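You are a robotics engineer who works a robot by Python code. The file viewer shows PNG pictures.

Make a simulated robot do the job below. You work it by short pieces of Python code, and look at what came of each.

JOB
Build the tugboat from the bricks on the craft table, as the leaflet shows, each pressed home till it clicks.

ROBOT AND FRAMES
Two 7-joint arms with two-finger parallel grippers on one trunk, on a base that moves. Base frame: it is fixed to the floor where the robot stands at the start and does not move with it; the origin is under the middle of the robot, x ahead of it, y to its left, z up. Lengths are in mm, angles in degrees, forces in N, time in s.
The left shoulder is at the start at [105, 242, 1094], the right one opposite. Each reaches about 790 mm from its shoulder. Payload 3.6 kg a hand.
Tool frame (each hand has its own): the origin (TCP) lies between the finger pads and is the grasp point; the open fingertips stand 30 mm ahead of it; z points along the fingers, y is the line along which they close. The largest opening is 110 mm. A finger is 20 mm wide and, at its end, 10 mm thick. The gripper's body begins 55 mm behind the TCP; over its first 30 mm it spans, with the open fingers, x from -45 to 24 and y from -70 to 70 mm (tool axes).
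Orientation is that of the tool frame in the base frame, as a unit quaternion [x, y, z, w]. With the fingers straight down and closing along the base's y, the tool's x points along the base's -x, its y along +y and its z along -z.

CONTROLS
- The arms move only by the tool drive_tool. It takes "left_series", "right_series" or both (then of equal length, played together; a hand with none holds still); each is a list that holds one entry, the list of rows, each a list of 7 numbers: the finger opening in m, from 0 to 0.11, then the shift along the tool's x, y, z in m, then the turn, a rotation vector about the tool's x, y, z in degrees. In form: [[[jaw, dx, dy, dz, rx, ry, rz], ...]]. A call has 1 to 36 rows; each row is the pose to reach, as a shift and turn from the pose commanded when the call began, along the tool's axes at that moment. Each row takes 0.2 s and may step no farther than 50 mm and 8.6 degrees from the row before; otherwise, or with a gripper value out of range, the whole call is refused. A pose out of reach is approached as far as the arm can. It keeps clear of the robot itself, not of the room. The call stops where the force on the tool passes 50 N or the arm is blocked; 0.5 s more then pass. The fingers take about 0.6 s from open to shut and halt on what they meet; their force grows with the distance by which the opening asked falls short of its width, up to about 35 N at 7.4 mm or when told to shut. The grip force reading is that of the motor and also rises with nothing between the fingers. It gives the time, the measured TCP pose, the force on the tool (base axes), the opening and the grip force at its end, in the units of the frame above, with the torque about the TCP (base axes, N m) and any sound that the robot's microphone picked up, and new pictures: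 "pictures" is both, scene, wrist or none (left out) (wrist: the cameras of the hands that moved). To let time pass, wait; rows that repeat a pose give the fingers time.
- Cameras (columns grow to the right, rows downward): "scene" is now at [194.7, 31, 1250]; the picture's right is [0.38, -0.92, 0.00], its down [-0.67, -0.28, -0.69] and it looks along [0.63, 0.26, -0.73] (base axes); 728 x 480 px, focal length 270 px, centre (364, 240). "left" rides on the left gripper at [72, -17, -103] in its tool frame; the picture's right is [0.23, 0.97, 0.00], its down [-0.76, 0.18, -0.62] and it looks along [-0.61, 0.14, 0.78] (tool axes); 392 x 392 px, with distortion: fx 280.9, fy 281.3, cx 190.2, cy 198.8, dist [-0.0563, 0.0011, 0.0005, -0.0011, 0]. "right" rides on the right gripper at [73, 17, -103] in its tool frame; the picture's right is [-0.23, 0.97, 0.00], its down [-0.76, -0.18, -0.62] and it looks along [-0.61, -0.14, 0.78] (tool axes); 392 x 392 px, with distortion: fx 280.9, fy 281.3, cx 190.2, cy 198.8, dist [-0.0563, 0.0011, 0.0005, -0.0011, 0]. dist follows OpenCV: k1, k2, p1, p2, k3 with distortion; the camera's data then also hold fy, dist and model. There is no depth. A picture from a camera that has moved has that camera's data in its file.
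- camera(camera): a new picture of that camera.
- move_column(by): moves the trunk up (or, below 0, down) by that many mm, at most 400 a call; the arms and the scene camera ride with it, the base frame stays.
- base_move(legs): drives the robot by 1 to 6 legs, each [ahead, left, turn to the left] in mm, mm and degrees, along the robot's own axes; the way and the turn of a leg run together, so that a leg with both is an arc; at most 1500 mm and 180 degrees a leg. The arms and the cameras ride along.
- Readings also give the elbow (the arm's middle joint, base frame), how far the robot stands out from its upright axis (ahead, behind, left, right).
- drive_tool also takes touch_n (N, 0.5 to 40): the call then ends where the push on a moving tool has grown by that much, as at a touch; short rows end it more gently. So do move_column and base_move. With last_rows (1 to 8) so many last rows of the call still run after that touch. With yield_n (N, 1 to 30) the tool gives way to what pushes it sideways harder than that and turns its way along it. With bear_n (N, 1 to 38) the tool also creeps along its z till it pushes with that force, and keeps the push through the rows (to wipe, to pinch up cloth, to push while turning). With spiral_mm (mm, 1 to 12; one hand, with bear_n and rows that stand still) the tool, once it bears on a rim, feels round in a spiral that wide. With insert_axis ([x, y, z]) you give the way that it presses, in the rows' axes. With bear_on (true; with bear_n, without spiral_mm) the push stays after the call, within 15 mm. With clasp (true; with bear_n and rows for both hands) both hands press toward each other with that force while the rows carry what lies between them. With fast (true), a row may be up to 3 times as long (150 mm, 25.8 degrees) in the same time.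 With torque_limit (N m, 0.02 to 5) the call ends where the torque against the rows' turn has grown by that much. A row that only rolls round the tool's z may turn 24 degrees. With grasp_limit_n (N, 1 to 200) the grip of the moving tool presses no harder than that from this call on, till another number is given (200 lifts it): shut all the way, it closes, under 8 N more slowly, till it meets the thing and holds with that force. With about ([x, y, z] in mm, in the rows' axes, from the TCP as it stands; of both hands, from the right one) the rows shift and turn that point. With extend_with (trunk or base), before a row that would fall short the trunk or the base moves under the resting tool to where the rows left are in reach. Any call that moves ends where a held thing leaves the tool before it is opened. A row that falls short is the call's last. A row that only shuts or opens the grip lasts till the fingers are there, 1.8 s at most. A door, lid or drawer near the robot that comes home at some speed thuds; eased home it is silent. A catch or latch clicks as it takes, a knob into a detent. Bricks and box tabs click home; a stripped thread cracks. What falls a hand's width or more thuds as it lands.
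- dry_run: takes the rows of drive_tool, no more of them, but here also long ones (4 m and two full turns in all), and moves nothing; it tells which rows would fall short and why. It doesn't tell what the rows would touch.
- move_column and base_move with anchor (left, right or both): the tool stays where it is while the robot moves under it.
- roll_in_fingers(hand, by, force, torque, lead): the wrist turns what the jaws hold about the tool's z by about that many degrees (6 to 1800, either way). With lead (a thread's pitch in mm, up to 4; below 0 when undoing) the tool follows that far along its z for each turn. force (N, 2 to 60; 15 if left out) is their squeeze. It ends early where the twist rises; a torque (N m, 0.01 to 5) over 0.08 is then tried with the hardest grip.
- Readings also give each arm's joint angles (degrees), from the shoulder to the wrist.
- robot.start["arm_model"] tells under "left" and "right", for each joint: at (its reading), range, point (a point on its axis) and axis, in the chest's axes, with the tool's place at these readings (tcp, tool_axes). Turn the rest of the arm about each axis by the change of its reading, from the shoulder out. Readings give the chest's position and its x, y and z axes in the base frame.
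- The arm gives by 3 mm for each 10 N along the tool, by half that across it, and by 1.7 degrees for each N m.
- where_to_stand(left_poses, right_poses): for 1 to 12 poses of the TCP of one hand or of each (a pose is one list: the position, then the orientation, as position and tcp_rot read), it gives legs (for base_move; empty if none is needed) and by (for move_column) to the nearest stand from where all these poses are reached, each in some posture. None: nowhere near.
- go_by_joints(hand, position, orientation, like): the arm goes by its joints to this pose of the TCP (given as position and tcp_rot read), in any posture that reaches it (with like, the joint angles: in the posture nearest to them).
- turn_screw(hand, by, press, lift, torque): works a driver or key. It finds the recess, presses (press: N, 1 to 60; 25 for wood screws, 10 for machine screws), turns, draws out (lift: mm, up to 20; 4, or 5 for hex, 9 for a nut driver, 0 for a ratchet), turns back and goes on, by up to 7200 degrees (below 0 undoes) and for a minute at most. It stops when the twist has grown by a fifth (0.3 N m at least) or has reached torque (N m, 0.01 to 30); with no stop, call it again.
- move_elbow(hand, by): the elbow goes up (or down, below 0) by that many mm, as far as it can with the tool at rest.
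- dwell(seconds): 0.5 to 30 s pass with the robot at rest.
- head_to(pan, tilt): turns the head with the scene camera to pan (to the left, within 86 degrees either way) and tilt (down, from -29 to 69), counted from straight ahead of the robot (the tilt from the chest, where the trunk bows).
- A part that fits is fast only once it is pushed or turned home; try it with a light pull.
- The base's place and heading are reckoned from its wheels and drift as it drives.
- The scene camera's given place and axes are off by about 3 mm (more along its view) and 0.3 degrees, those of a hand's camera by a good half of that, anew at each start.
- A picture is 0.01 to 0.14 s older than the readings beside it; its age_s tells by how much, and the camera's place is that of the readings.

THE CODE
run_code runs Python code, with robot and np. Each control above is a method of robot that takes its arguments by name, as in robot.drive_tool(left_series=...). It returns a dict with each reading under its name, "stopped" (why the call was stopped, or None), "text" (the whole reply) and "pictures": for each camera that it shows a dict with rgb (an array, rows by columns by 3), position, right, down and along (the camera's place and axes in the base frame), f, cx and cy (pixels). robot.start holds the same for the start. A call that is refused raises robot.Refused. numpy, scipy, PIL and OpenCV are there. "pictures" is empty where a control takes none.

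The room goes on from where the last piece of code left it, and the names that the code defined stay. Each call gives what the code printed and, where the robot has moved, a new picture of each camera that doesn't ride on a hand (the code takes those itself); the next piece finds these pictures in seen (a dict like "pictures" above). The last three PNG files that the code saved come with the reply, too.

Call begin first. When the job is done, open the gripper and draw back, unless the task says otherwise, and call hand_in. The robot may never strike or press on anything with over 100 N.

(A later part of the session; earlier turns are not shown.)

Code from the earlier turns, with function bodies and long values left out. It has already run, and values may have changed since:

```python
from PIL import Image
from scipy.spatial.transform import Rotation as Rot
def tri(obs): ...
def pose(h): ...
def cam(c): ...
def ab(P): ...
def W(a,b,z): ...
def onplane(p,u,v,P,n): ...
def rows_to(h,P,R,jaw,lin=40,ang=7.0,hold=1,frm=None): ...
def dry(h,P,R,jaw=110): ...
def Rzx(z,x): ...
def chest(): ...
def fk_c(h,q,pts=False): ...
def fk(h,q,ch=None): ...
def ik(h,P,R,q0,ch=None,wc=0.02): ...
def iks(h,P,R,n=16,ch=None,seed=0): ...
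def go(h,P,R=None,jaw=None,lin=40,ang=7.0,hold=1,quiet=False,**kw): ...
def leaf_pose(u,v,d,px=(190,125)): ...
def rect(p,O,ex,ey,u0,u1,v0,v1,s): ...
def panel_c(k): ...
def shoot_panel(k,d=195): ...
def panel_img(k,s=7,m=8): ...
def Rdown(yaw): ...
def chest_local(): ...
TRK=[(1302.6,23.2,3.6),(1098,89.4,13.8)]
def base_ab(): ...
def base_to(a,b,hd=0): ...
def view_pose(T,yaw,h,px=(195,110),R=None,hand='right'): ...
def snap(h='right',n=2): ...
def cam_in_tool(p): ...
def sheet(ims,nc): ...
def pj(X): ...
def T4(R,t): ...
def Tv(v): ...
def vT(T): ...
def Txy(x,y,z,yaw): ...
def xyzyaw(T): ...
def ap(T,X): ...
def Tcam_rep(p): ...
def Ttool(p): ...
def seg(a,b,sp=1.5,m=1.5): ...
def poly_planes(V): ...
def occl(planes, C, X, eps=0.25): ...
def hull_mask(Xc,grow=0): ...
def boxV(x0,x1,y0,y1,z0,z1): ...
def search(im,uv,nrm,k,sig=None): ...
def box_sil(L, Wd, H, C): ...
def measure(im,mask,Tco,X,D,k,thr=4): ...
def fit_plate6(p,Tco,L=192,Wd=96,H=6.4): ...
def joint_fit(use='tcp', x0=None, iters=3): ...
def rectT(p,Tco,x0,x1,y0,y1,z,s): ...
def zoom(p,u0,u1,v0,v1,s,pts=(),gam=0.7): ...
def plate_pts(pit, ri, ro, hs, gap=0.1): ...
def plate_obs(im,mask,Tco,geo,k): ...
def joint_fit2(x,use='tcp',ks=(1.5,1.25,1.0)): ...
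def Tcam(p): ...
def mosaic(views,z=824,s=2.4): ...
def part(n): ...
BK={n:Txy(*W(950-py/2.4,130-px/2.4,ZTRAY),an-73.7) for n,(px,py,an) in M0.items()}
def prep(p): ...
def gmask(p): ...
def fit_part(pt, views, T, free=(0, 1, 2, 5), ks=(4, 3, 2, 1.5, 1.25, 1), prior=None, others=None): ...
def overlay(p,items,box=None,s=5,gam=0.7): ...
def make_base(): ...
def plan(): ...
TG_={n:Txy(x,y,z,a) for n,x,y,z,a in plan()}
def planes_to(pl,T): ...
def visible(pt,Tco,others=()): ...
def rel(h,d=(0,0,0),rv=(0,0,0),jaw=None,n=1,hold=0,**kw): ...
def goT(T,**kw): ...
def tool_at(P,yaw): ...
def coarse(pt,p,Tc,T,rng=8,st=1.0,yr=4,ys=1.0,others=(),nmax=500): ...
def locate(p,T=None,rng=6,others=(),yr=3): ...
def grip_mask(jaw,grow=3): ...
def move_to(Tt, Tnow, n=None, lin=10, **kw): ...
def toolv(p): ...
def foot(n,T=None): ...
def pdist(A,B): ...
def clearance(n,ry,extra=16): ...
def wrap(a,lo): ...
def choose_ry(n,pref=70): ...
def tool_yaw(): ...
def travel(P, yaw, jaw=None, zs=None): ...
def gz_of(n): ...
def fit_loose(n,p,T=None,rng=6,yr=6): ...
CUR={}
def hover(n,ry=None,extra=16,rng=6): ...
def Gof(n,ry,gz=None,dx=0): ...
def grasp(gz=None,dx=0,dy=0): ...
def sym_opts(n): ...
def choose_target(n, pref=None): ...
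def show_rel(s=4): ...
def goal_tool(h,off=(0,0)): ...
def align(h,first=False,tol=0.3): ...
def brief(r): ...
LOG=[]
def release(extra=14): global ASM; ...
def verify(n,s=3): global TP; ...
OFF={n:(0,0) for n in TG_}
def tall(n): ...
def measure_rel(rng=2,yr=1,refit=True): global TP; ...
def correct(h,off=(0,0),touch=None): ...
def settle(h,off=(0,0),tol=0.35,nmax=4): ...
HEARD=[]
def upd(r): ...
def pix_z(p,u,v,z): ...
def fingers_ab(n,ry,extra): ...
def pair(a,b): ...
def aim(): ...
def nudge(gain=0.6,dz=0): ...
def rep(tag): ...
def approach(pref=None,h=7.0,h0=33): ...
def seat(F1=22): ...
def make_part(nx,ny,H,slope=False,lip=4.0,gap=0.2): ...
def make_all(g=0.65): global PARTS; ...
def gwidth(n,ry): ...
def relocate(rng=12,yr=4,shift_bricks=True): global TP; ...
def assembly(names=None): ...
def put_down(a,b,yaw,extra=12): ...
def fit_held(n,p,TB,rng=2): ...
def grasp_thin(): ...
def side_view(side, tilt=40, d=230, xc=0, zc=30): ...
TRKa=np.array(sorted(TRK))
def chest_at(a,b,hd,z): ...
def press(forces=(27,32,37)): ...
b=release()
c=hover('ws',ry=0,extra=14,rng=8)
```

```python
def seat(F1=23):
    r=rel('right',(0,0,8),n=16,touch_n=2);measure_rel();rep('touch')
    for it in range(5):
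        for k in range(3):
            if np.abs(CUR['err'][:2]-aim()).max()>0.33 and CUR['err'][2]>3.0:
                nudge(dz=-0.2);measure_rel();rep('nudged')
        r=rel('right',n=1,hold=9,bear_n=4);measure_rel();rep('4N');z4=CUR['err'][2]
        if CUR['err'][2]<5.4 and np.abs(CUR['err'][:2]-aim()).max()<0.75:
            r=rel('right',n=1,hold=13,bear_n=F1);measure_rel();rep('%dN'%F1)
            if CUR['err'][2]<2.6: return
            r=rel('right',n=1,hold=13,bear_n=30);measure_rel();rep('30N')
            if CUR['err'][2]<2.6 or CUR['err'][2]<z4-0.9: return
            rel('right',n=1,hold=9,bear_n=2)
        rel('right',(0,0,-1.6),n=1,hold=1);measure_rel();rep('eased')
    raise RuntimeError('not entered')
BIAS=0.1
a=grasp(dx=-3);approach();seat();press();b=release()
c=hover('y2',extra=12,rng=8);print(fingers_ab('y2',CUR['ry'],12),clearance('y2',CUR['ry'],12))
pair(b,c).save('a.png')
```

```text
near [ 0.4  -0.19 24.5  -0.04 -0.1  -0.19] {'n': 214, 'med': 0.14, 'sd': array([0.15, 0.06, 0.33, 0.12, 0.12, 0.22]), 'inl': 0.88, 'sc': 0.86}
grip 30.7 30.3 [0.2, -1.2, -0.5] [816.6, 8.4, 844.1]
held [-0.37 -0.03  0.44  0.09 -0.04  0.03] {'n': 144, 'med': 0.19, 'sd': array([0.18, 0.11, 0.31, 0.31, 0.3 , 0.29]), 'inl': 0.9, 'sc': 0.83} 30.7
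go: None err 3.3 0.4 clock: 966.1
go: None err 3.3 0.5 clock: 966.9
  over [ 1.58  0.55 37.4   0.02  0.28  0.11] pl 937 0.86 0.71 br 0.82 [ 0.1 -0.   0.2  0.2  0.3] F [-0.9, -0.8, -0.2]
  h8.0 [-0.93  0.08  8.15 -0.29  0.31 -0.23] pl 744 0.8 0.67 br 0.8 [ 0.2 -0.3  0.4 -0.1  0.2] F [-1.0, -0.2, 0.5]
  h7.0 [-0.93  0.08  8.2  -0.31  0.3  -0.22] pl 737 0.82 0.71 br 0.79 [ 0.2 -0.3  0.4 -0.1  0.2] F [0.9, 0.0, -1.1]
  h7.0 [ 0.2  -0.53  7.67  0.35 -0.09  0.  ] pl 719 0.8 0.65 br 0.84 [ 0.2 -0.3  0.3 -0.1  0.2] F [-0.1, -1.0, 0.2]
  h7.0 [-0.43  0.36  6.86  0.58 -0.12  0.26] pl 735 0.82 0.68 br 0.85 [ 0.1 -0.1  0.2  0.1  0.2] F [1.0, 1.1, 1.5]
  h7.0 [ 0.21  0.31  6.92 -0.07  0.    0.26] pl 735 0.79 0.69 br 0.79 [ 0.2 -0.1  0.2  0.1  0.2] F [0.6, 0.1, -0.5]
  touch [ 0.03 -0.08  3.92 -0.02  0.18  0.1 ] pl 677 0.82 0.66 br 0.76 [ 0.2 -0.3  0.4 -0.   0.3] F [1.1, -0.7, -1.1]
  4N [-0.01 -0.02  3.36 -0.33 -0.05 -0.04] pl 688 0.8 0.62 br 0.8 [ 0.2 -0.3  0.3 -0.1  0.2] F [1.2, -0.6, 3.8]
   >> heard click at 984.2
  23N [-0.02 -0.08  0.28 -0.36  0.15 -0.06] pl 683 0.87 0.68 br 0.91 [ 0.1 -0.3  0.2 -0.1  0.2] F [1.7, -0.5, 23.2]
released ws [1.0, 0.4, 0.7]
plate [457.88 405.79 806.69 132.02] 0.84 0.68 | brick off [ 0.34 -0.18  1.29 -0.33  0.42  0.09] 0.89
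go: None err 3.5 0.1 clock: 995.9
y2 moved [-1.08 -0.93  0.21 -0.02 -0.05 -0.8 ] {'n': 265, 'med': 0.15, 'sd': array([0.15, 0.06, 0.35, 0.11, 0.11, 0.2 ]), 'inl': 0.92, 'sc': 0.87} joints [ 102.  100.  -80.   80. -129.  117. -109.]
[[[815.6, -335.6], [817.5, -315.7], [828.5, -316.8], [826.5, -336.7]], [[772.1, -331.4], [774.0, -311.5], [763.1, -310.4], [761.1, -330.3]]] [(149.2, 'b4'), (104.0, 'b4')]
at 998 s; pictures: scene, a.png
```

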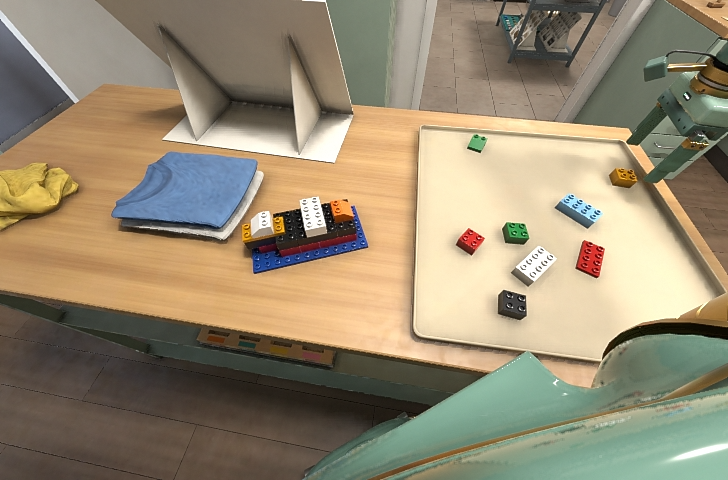

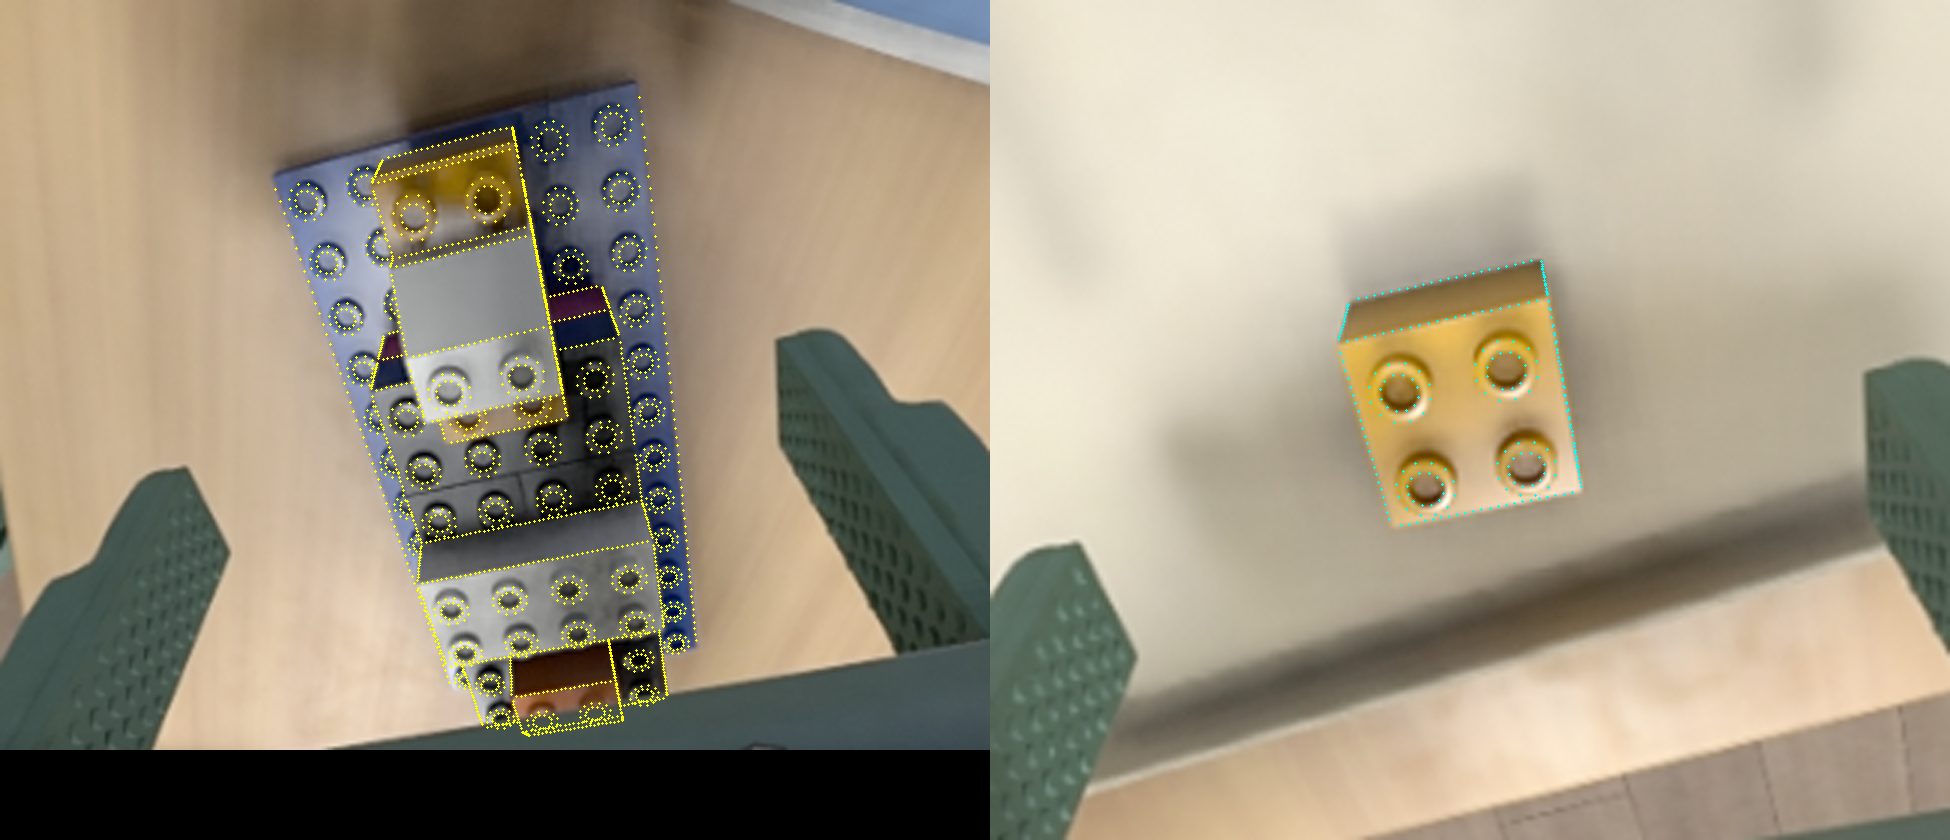

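```python
a=grasp();put_down(700,-105,90-CUR['ry'])
c=hover('gs',ry=180,extra=14,rng=8)
Image.fromarray(c).save('a.png')
```

```text
near [ 0.3  -0.72 23.1  -0.06 -0.11  0.14] {'n': 266, 'med': 0.19, 'sd': array([0.15, 0.06, 0.3 , 0.11, 0.11, 0.2 ]), 'inl': 0.92, 'sc': 0.84}
grip 30.4 31.5 [0.7, -1.3, 1.0] [852.8, -86.3, 842.8]
held [ 0.16  0.06 -0.27 -0.12 -0.34  0.29] {'n': 170, 'med': 0.16, 'sd': array([0.18, 0.11, 0.28, 0.27, 0.24, 0.25]), 'inl': 0.89, 'sc': 0.78} 30.4
go: None err 3.6 0.7 clock: 1009.0
go: None err 3.5 0.5 clock: 1010.6
set down True [699.5, 94.6, 843.1] [0.5, -0.7, 1.4]
brick at [700.35  94.17 804.43 -90.11]
go: None err 3.3 0.5 clock: 1024.2
gs moved [-0.04 -0.24  0.62 -0.01 -0.03  0.55] {'n': 234, 'med': 0.13, 'sd': array([0.19, 0.06, 0.43, 0.11, 0.11, 0.26]), 'inl': 0.89, 'sc': 0.8} joints [ 102.   63.  -76.   73. -137.  122.   24.]
at 1025 s; pictures: scene, a.png
```

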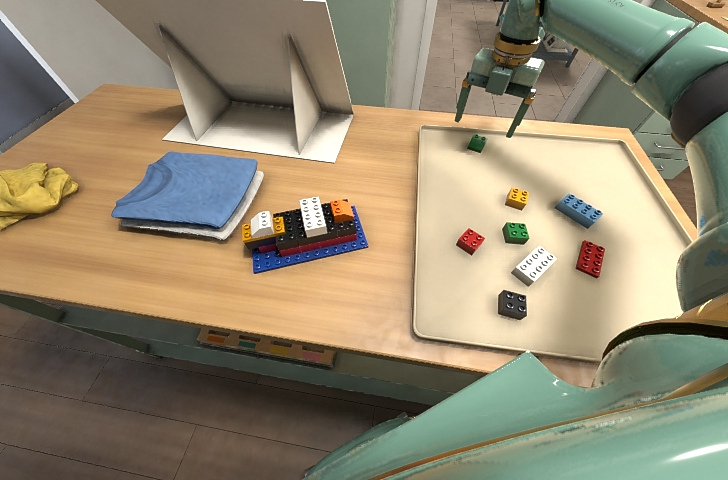

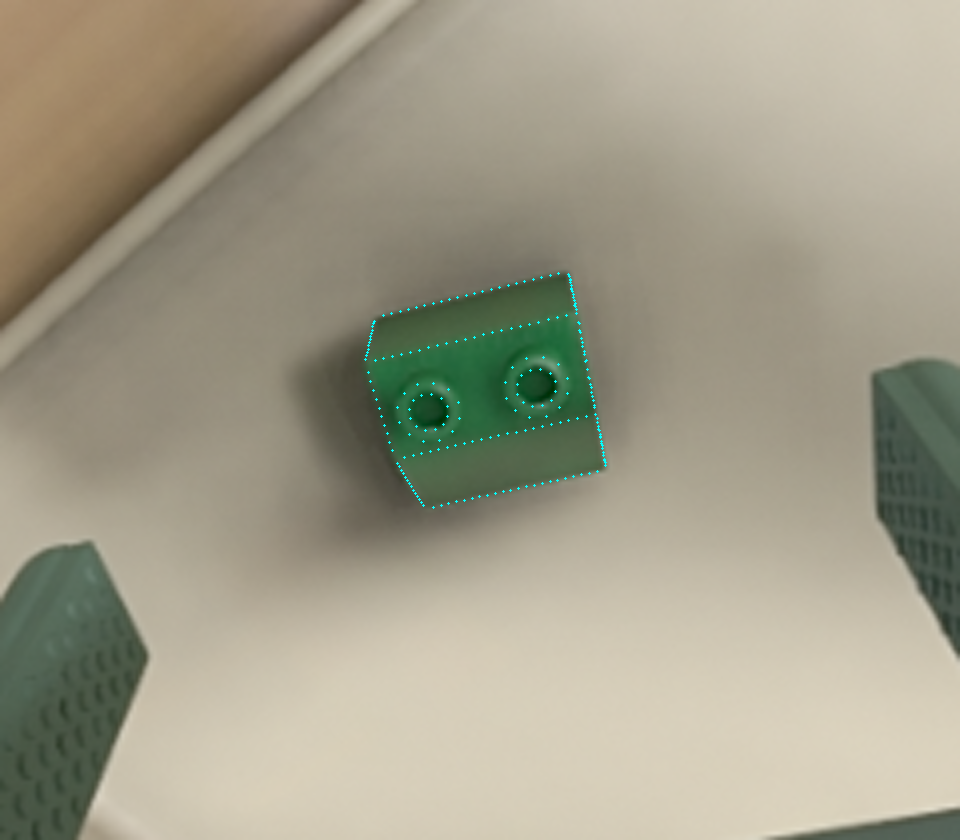

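```python
a=grasp(dx=3);put_down(680,0,130)
ZSAFE=990
travel(W(620,60,990),100,jaw=110)
r=upd(robot.move_column(by=25))
print(base_to(60,30,35));print(base_to(60,30,0),ab(pose('right')[0]),ab(pose('left')[0]));print(base_to(85,240,0))
r=upd(robot.head_to(pan=0,tilt=48))
b=relocate()
c=hover('w4a',extra=12,rng=8);print(clearance('w4a',90,12))
pair(b,c).save('a.png')
```

```text
near [-0.28 -0.94 25.1   0.19  0.04 -0.29] {'n': 225, 'med': 0.14, 'sd': array([0.19, 0.07, 0.39, 0.11, 0.11, 0.24]), 'inl': 0.89, 'sc': 0.77}
grip 30.5 30.9 [-0.3, 0.6, 0.6] [839.1, 199.8, 844.3]
held [-0.78  0.23 -0.84  0.03 -0.11 -0.04] {'n': 130, 'med': 0.15, 'sd': array([0.24, 0.14, 0.4 , 0.29, 0.21, 0.32]), 'inl': 0.9, 'sc': 0.78} 30.5
go: None err 3.7 0.0 clock: 1037.5
set down True [657.2, 192.4, 845.7] [0.0, 0.5, -0.4]
brick at [655.34 193.5  805.74 130.07]
(np.float64(59.70655043050974), np.float64(32.44653811562948), 35.0)
(np.float64(57.52532853283164), np.float64(30.688052678359814), 0.5) [ 500.74 -233.32 1016.1 ] [ 450.97  426.99 1014.7 ]
(np.float64(92.49827177770948), np.float64(239.35981224536627), 0.1999999999999993)
plate [458.65 408.6  806.18 132.09] shift [ 1.57 -2.45  0.07] {'n': 2133, 'med': 0.24, 'sd': array([0.06, 0.04, 0.1 , 0.05, 0.05, 0.03]), 'inl': 0.81, 'sc': 0.64}
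go: None err 3.9 0.4 clock: 1064.4
go: None err 3.0 0.4 clock: 1067.3
w4a moved [ 0.95 -0.14  1.42 -0.1   0.02 -0.17] {'n': 392, 'med': 0.19, 'sd': array([0.06, 0.1 , 0.22, 0.11, 0.11, 0.11]), 'inl': 0.94, 'sc': 0.81} joints [ 104.   72.  -89.  117. -126.  110.  -40.]
[(22.7, 'g2'), (15.6, 'k2')]
at 1069 s; pictures: scene, a.png
```

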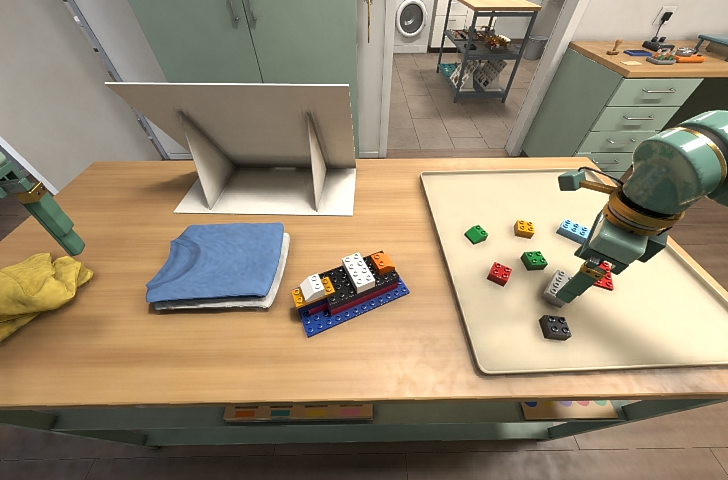

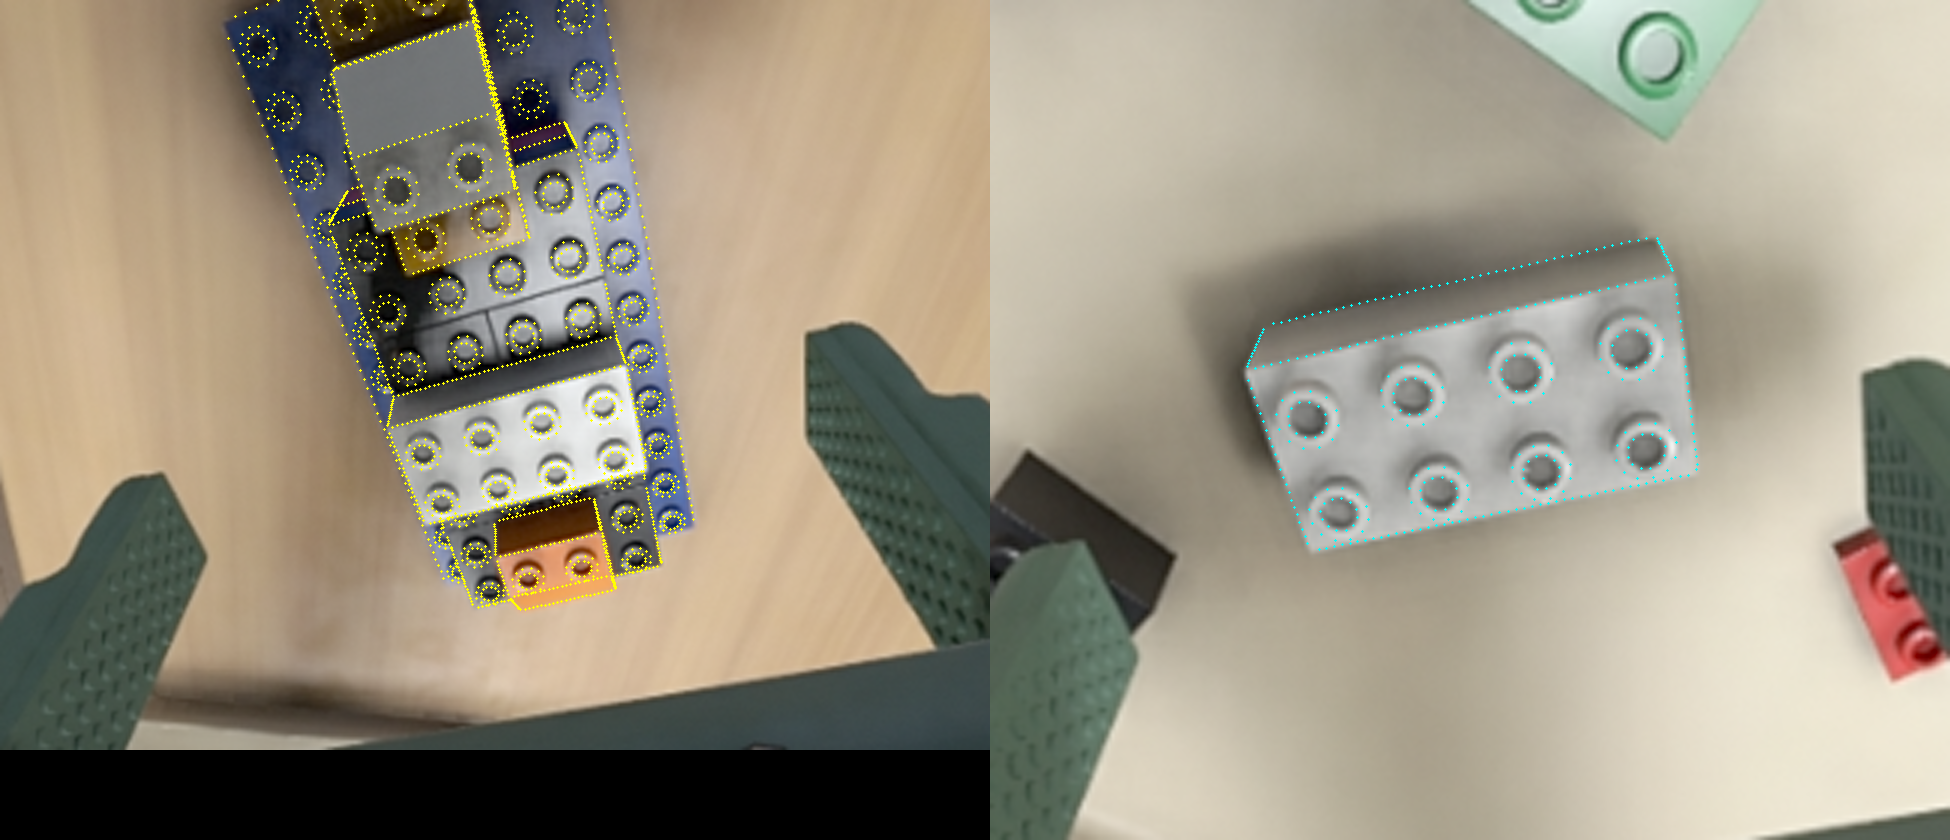

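```python
BIAS=-0.25;ZSAFE=960
a=grasp();approach(h=9.5);seat();press();b=release()
c=hover('y2',extra=14,rng=8);print(clearance('y2',CUR['ry'],14))
pair(b,c).save('a.png')
```

```text
near [ 0.41 -1.53 24.25 -0.03 -0.08 -0.38] {'n': 386, 'med': 0.22, 'sd': array([0.06, 0.11, 0.2 , 0.11, 0.11, 0.12]), 'inl': 0.91, 'sc': 0.74}
grip 62.6 30.4 [0.2, 0.1, -1.1] [563.3, 53.4, 843.4]
held [ 0.17 -1.53  0.17 -0.49  0.08 -0.03] {'n': 320, 'med': 0.22, 'sd': array([0.11, 0.17, 0.22, 0.22, 0.25, 0.17]), 'inl': 0.88, 'sc': 0.71} 62.6
  over [ 0.47 -1.92 36.52 -0.14  0.58  0.18] pl 1354 0.79 0.71 br 0.89 [ 0.   0.   0.1  0.1 -0. ] F [0.4, -0.3, 0.2]
  h29.0 [ 2.04 -0.87 29.71 -0.12  0.5   0.24] pl 1367 0.81 0.72 br 0.88 [0.  0.1 0.1 0.2 0. ] F [-0.4, -0.6, -0.1]
  h10.5 [ 2.31  1.07 10.6   0.23  0.19  0.28] pl 1141 0.8 0.69 br 0.81 [ 0.  -0.1  0.1 -0.2 -0. ] F [0.7, 0.3, -0.2]
  h9.5 [-0.09 -0.26 10.48  0.34 -0.11 -0.31] pl 1119 0.78 0.67 br 0.89 [-0.   0.   0.   0.1  0. ] F [0.3, 0.9, 0.3]
  touch [-0.21  0.18  3.2   0.4  -0.16 -0.17] pl 1077 0.77 0.71 br 0.88 [-0.   0.1  0.   0.2  0. ] F [-0.9, 0.8, 2.1]
  4N [-0.25  0.15  3.05  0.43 -0.13 -0.17] pl 1071 0.75 0.71 br 0.87 [-0.   0.1  0.1  0.1  0. ] F [-0.6, -0.9, 3.3]
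   >> heard click at 1097.9
  23N [-0.26  0.16 -0.27  0.1   0.19 -0.07] pl 1065 0.8 0.64 br 0.89 [-0.1  0.1  0.   0.1  0.1] F [0.1, -3.5, 24.8]
released w4a [-1.4, 0.5, 1.7]
plate [458.28 410.18 806.67 131.74] 0.85 0.68 | brick off [ 0.15 -0.13  0.12 -0.25 -0.27 -0.12] 0.95
go: None err 3.8 0.2 clock: 1107.8
y2 moved [-0.51 -0.37  0.63 -0.   -0.02  0.19] {'n': 263, 'med': 0.16, 'sd': array([0.17, 0.06, 0.37, 0.11, 0.12, 0.2 ]), 'inl': 0.95, 'sc': 0.8} joints [ 110.   48.  -98.   77. -119.  105.  -78.]
[(59.2, 'b4'), (31.6, 'g2')]
at 1110 s; pictures: scene, a.png
```

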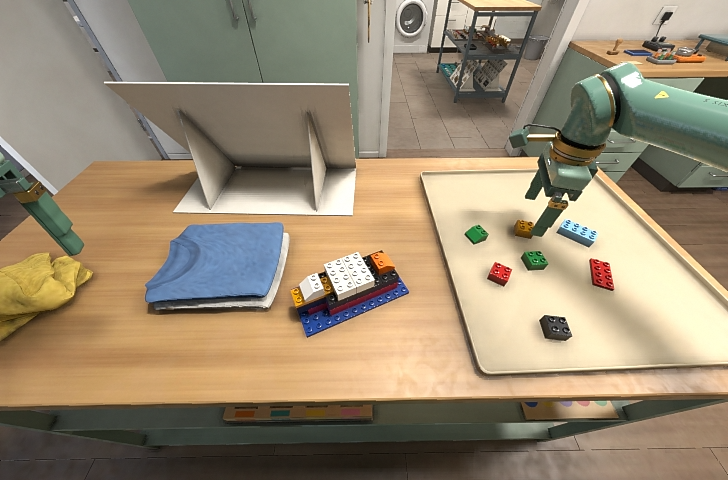

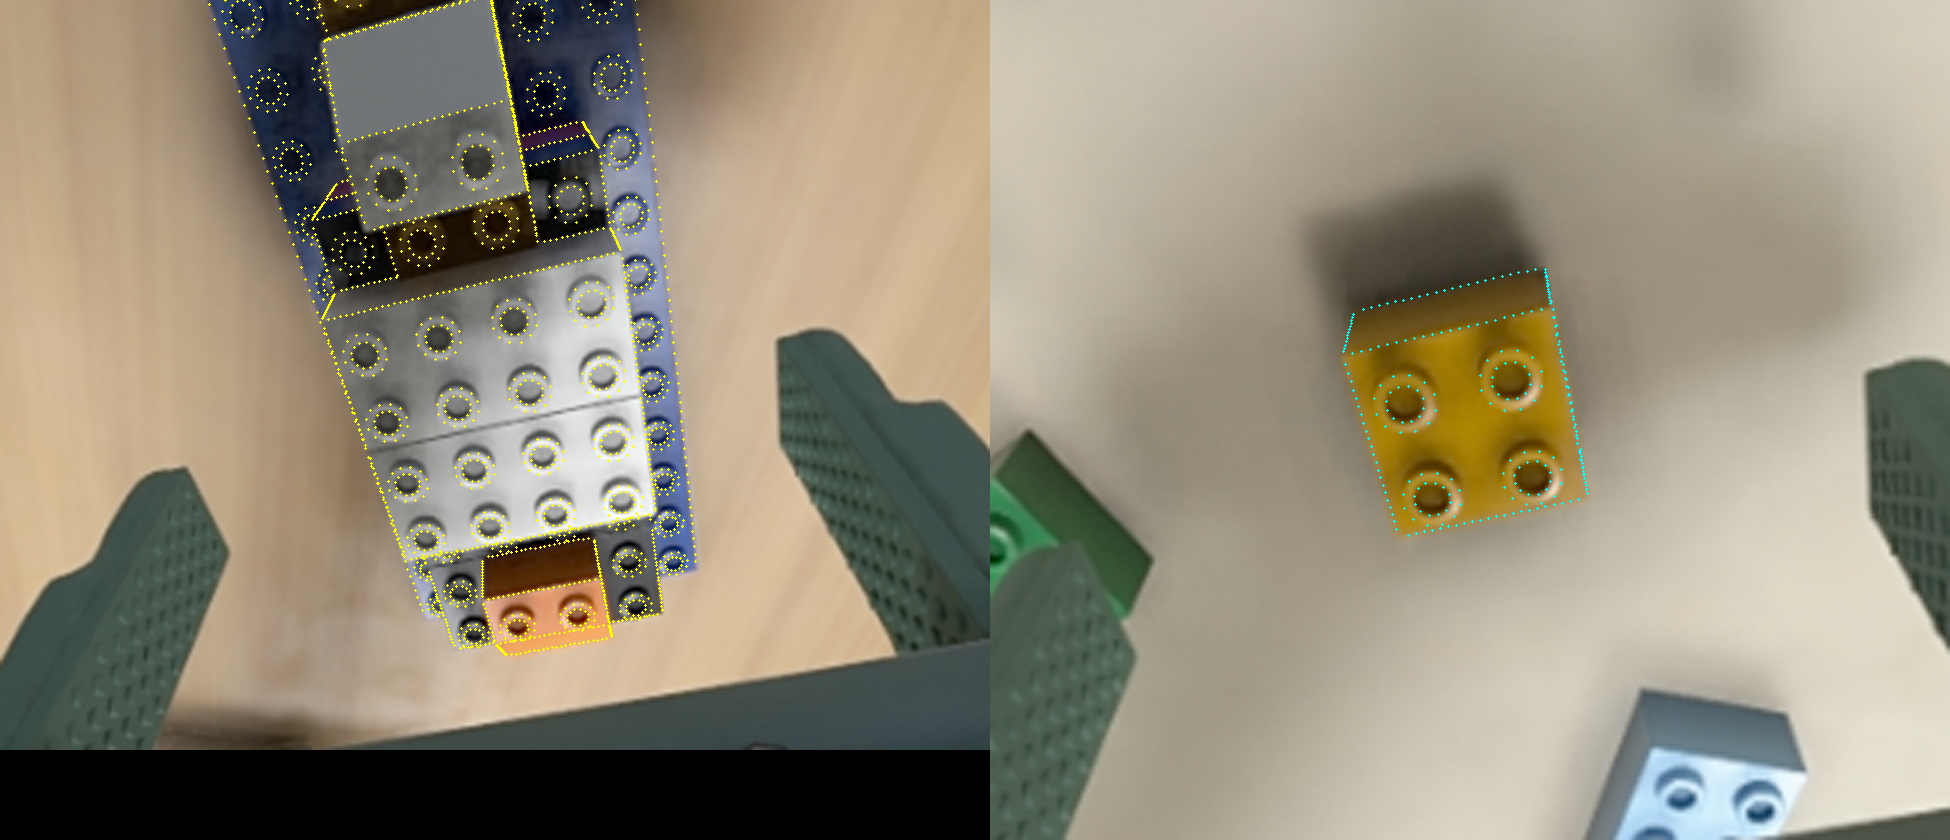

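```python
BIAS=-0.2;ZSAFE=975
a=grasp();approach();seat();press();b=release()
c=hover('b4',extra=14,rng=8);print(clearance('b4',CUR['ry'],14))
pair(b,c).save('a.png')
```

```text
near [ 0.15  0.41 23.64  0.27 -0.15  0.1 ] {'n': 260, 'med': 0.2, 'sd': array([0.17, 0.06, 0.33, 0.11, 0.12, 0.2 ]), 'inl': 0.93, 'sc': 0.81}
grip 30.4 30.8 [0.2, 0.3, 0.9] [702.5, 98.7, 841.9]
held [ 0.04  0.02  0.69 -0.16 -0.21  0.18] {'n': 173, 'med': 0.16, 'sd': array([0.18, 0.11, 0.28, 0.26, 0.23, 0.24]), 'inl': 0.91, 'sc': 0.87} 30.4
  over [-0.41 -0.55 36.47  0.58  0.44 -0.07] pl 782 0.83 0.66 br 0.92 [-0.   0.1  0.2 -0.  -0.1] F [-0.3, 0.7, 0.2]
  h8.0 [-0.27  0.36  8.68 -0.22 -0.03 -0.32] pl 802 0.81 0.65 br 0.82 [-0.2  0.2  0.4  0.2  0.1] F [0.0, 0.8, -0.8]
  h7.0 [-0.32 -0.18  7.09 -0.1  -0.02  0.23] pl 814 0.82 0.69 br 0.81 [-0.2  0.2  0.4  0.1  0.1] F [-0.2, 0.6, -0.1]
  touch [-0.02 -0.22  3.64 -0.17  0.15  0.12] pl 828 0.79 0.66 br 0.8 [-0.2  0.2  0.3  0.2  0.1] F [0.3, -0.2, 0.4]
  4N [-0.38  0.14  2.56 -0.14 -0.02 -0.06] pl 826 0.82 0.68 br 0.76 [-0.2  0.2  0.2  0.2  0.2] F [0.5, -1.1, 4.2]
   >> heard click at 1135.4
  23N [-0.48  0.13 -0.37 -0.31  0.4  -0.2 ] pl 807 0.8 0.67 br 0.78 [-0.   0.2  0.2  0.2 -0.2] F [2.3, -1.6, 22.0]
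released y2 [0.9, 0.4, 0.6]
plate [458.77 409.08 806.59 132.05] 0.86 0.68 | brick off [-0.05  0.19  0.45  0.39  0.4  -0.21] 0.92
go: None err 3.2 0.3 clock: 1147.2
b4 moved [ 0.64 -1.19  0.92  0.08 -0.    0.08] {'n': 391, 'med': 0.17, 'sd': array([0.06, 0.1 , 0.23, 0.11, 0.11, 0.11]), 'inl': 0.95, 'sc': 0.81} joints [ 116.   56. -108.   69. -112.  101. -158.]
[(86.5, 'rp'), (33.8, 'rp')]
at 1148 s; pictures: scene, a.png
```

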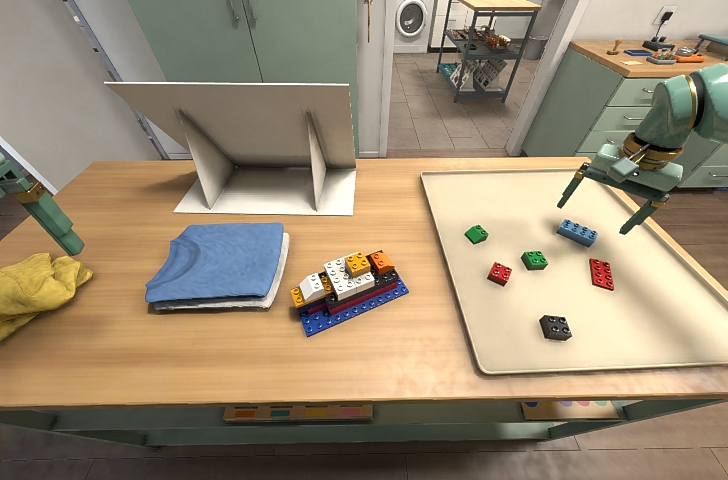

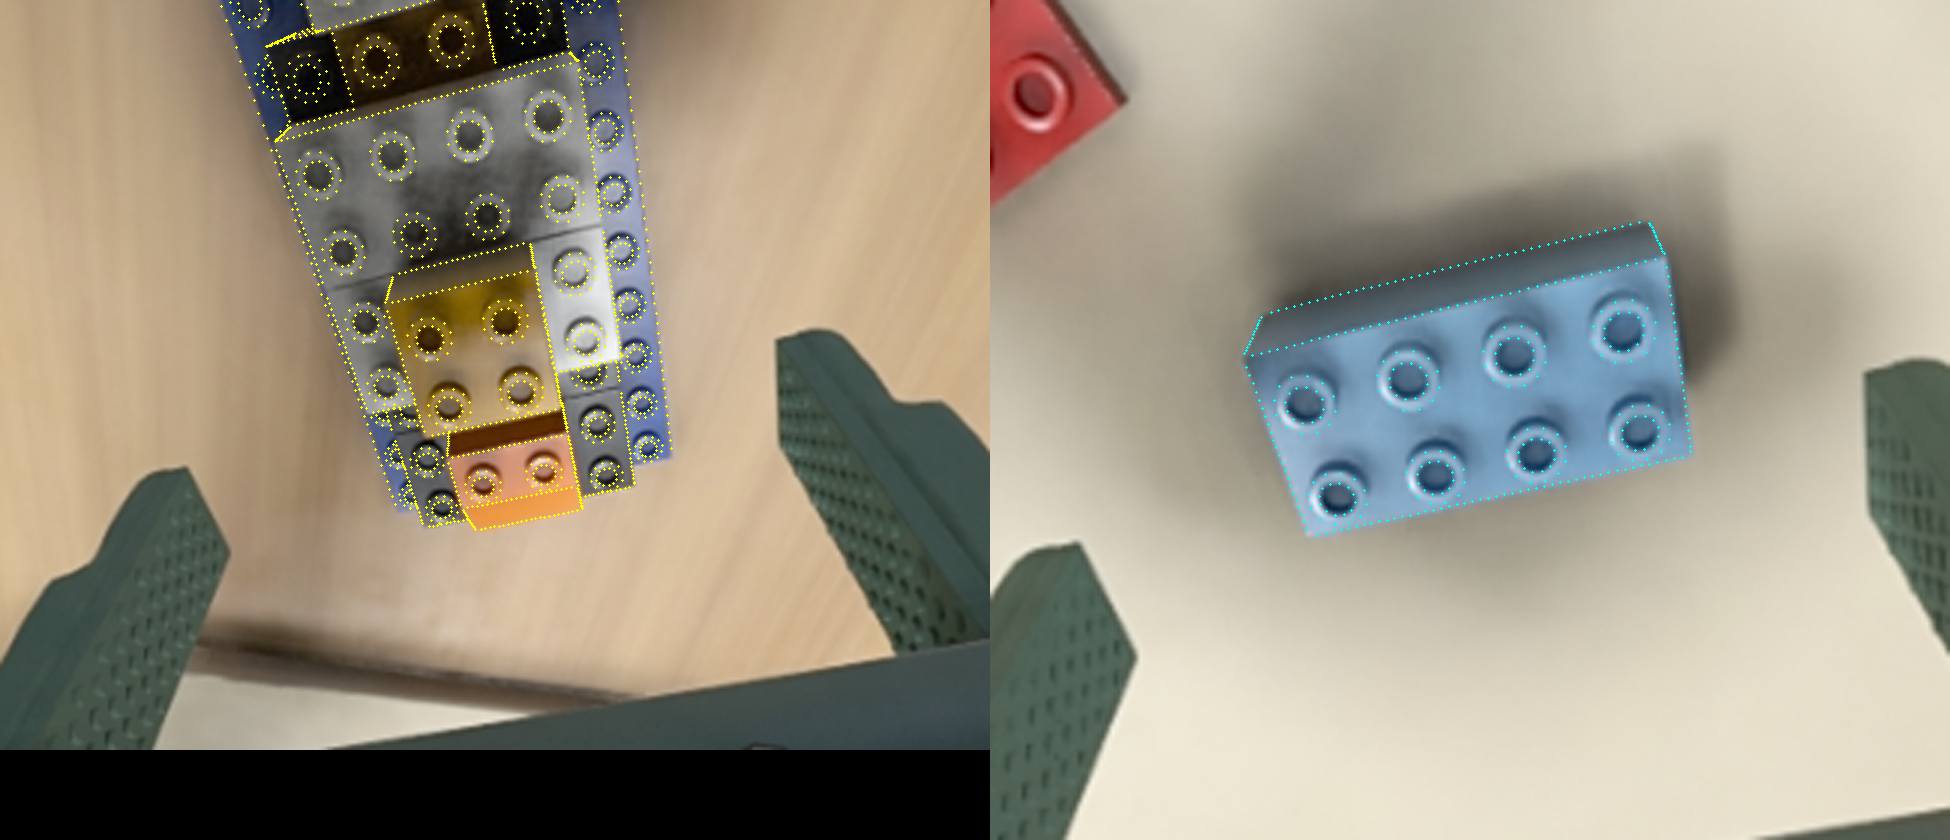

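```python
BIAS=-0.25
a=grasp();approach();seat();press();b=release()
c=hover('r2b',extra=14,rng=8);print(clearance('r2b',CUR['ry'],14))
pair(b,c).save('a.png')
```

```text
near [ 0.29  0.26 23.8   0.14  0.04  0.1 ] {'n': 390, 'med': 0.21, 'sd': array([0.06, 0.1 , 0.19, 0.11, 0.11, 0.11]), 'inl': 0.91, 'sc': 0.77}
grip 62.4 29.4 [-0.4, -0.3, 1.1] [718.6, -7.3, 842.1]
held [-0.1   0.82  1.08  0.42 -0.13 -0.13] {'n': 324, 'med': 0.19, 'sd': array([0.09, 0.12, 0.17, 0.18, 0.22, 0.15]), 'inl': 0.94, 'sc': 0.84} 62.4
go: None err 3.8 0.3 clock: 1160.2
  over [ 1.09  0.31 35.43  0.43  0.76 -0.01] pl 1267 0.84 0.68 br 0.91 [ 0.   0.1 -0.   0.1 -0.1] F [0.4, -0.3, -0.8]
  h29.0 [ 1.68  0.19 29.4   0.21  0.24  0.05] pl 1375 0.8 0.69 br 0.89 [-0.   0.   0.1 -0.  -0. ] F [0.5, -0.4, -0.8]
  h8.0 [ 3.2  -0.1   7.73  0.15 -0.19  0.09] pl 1319 0.81 0.68 br 0.9 [-0.   0.1  0.  -0.  -0.1] F [0.5, 0.3, -0.8]
  h7.0 [ 0.   -0.15  8.01 -0.26 -0.08  0.03] pl 1364 0.83 0.6 br 0.91 [-0.  -0.   0.1 -0.1 -0.1] F [-0.4, 0.9, -0.3]
  touch [ 0.14 -0.26  3.87 -0.2  -0.11  0.07] pl 1265 0.83 0.68 br 0.91 [-0.  -0.   0.  -0.2 -0.1] F [0.5, 0.7, 0.2]
  nudged [ 0.17 -0.8   4.28 -0.27 -0.12  0.1 ] pl 1320 0.81 0.69 br 0.92 [-0.  -0.   0.  -0.2 -0.1] F [-0.1, 0.5, -0.5]
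  nudged [-0.11 -0.56  4.4   0.31 -0.39 -0.44] pl 1294 0.76 0.66 br 0.91 [-0.  -0.  -0.  -0.3 -0.1] F [1.0, 0.3, -0.6]
  nudged [-0.54  0.21  4.86  0.06  0.31  0.12] pl 1305 0.82 0.66 br 0.91 [-0.  -0.1  0.  -0.2 -0.1] F [-0.2, -0.4, 0.7]
  4N [-0.23  0.25  3.06 -0.    0.41  0.  ] pl 1306 0.83 0.68 br 0.91 [ 0.  -0.  -0.  -0.2 -0.1] F [1.0, 0.4, 3.6]
   >> heard click at 1179.4
  23N [-0.08  0.22 -0.44  0.    0.49  0.06] pl 1201 0.82 0.67 br 0.9 [-0.  -0.   0.  -0.2 -0.1] F [1.9, -2.1, 22.3]
released b4 [0.8, -0.4, 1.1]
plate [459.03 409.42 806.52 132.17] 0.83 0.65 | brick off [ 0.08  0.15 -0.35  0.35 -0.09 -0.04] 0.94
go: None err 3.3 0.3 clock: 1188.7
r2b moved [-0.65  1.71  0.12 -0.03 -0.03 -0.01] {'n': 257, 'med': 0.13, 'sd': array([0.18, 0.06, 0.39, 0.11, 0.12, 0.2 ]), 'inl': 0.96, 'sc': 0.81} joints [ 107.   56.  -92.  113. -124.  109.  -33.]
[(33.1, 'g2'), (71.8, 'k2')]
at 1191 s; pictures: scene, a.png
```

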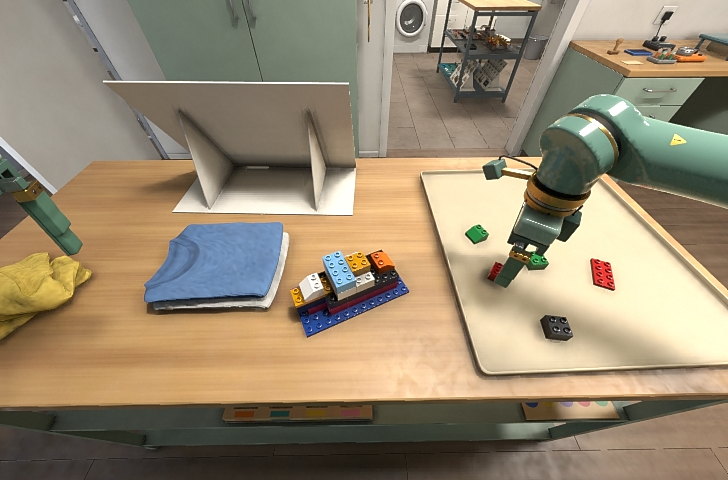

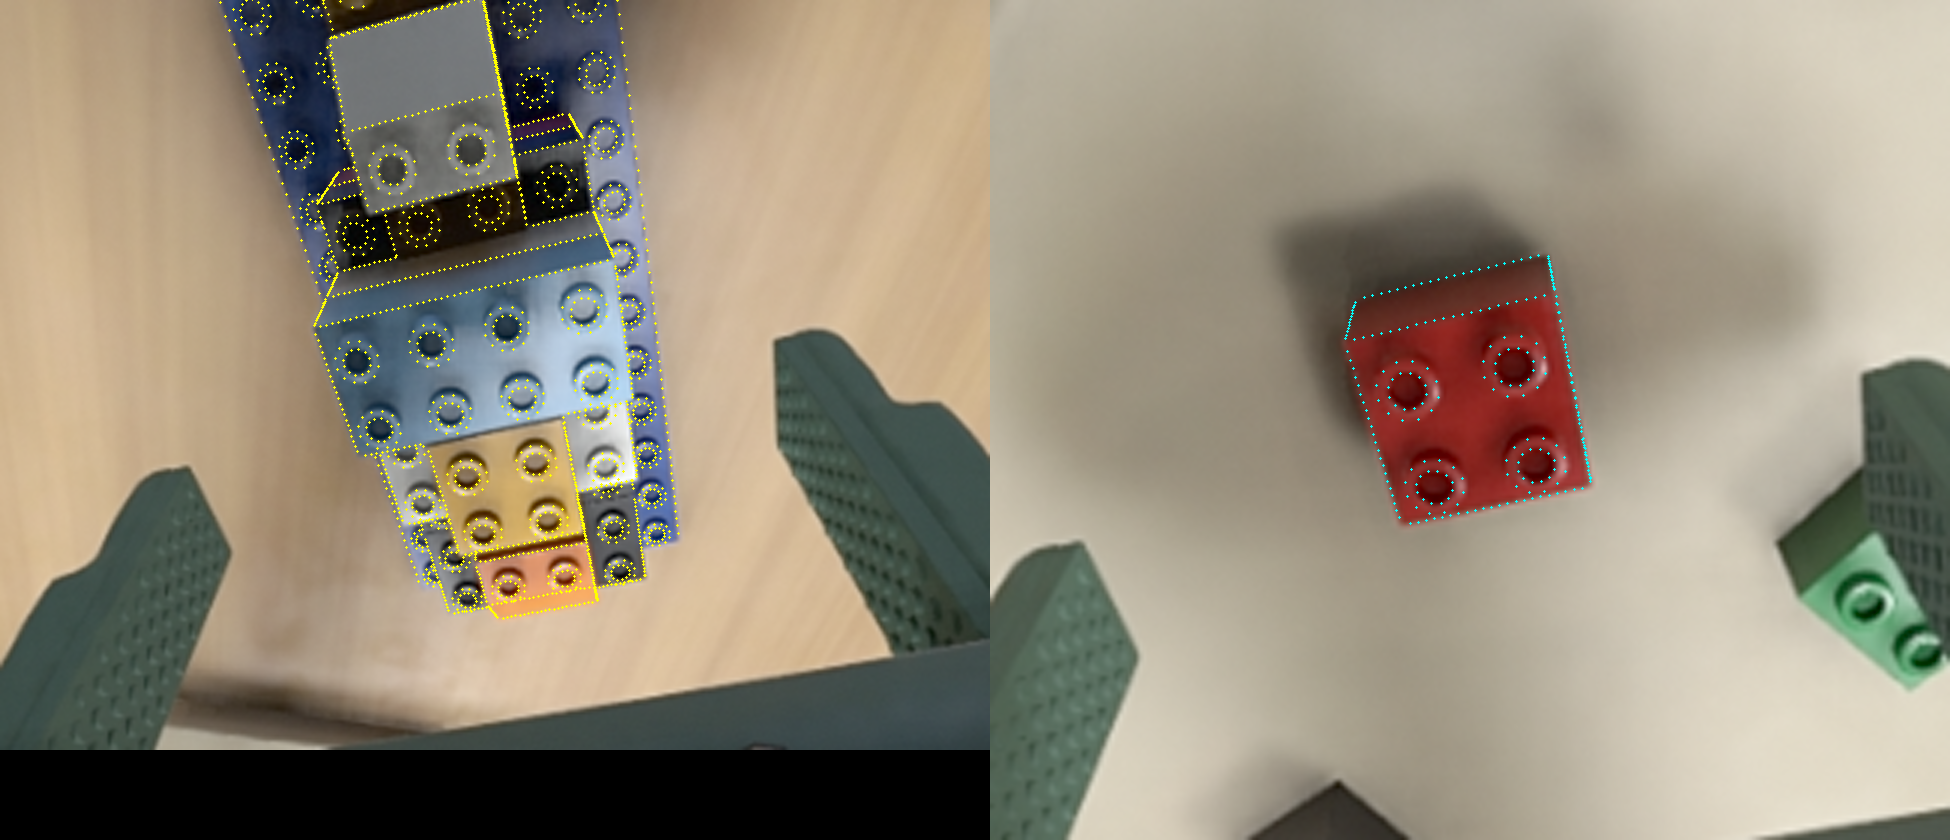

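```python
BIAS=-0.25;ZSAFE=990
a=grasp();approach();seat();press();b=release()
c=hover('rp',extra=14,rng=8);print(clearance('rp',CUR['ry'],14))
pair(b,c).save('a.png')
```

```text
near [-0.66  0.41 23.76 -0.02 -0.01  0.15] {'n': 258, 'med': 0.16, 'sd': array([0.17, 0.06, 0.33, 0.11, 0.11, 0.19]), 'inl': 0.93, 'sc': 0.78}
grip 30.6 30.0 [0.0, 0.6, 0.5] [564.7, 151.7, 843.3]
held [-1.29  0.02  0.12 -0.26 -0.18  0.67] {'n': 180, 'med': 0.15, 'sd': array([0.17, 0.11, 0.27, 0.27, 0.22, 0.24]), 'inl': 0.92, 'sc': 0.83} 30.6
  over [-0.86 -0.87 34.28  0.5   0.14 -0.29] pl 951 0.85 0.61 br 0.94 [-0.   0.   0.1 -0.  -0.1] F [-0.2, 0.0, 0.5]
  h8.0 [-1.22 -1.26  8.76  0.57  0.01  0.24] pl 830 0.8 0.68 br 0.92 [ 0.1 -0.2  0.  -0.3 -0.1] F [0.2, 0.0, 0.4]
  h7.0 [-0.51 -0.04  7.15  0.04  0.19  0.26] pl 806 0.81 0.67 br 0.88 [ 0.  -0.1  0.  -0.2 -0.1] F [1.1, 0.7, 0.6]
  touch [-0.3  -0.71  3.74  0.07  0.2   0.23] pl 814 0.84 0.67 br 0.88 [ 0.1 -0.1 -0.  -0.2 -0.2] F [0.3, 0.6, 0.6]
  nudged [-0.3  -0.01  3.39 -0.04  0.02  0.02] pl 833 0.81 0.65 br 0.87 [ 0.1 -0.1 -0.1 -0.1 -0.2] F [0.7, -0.2, 0.2]
  4N [-0.73  0.49  2.61 -0.01 -0.11 -0.09] pl 831 0.83 0.66 br 0.89 [ 0.1 -0.1 -0.1 -0.1 -0.2] F [-0.8, -0.6, 3.8]
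   >> heard click at 1217.8
  23N [-0.82  0.49 -0.76 -0.12  0.13 -0.04] pl 839 0.82 0.61 br 0.87 [ 0.2 -0.1 -0.1 -0.2 -0.4] F [0.3, -3.0, 24.4]
released r2b [0.2, -0.9, 0.3]
plate [458.23 410.03 806.12 132.16] 0.83 0.64 | brick off [-0.5   0.29 -0.52  0.24  0.21 -0.53] 0.9
rp moved [-0.5   0.26  0.23 -0.06  0.    0.14] {'n': 375, 'med': 0.16, 'sd': array([0.05, 0.11, 0.25, 0.11, 0.12, 0.12]), 'inl': 0.97, 'sc': 0.84} joints [ 114.   75. -102.   99. -121.  105.  -76.]
[(108.4, 'g2'), (85.8, 'g2')]
at 1229 s; pictures: scene, a.png
```

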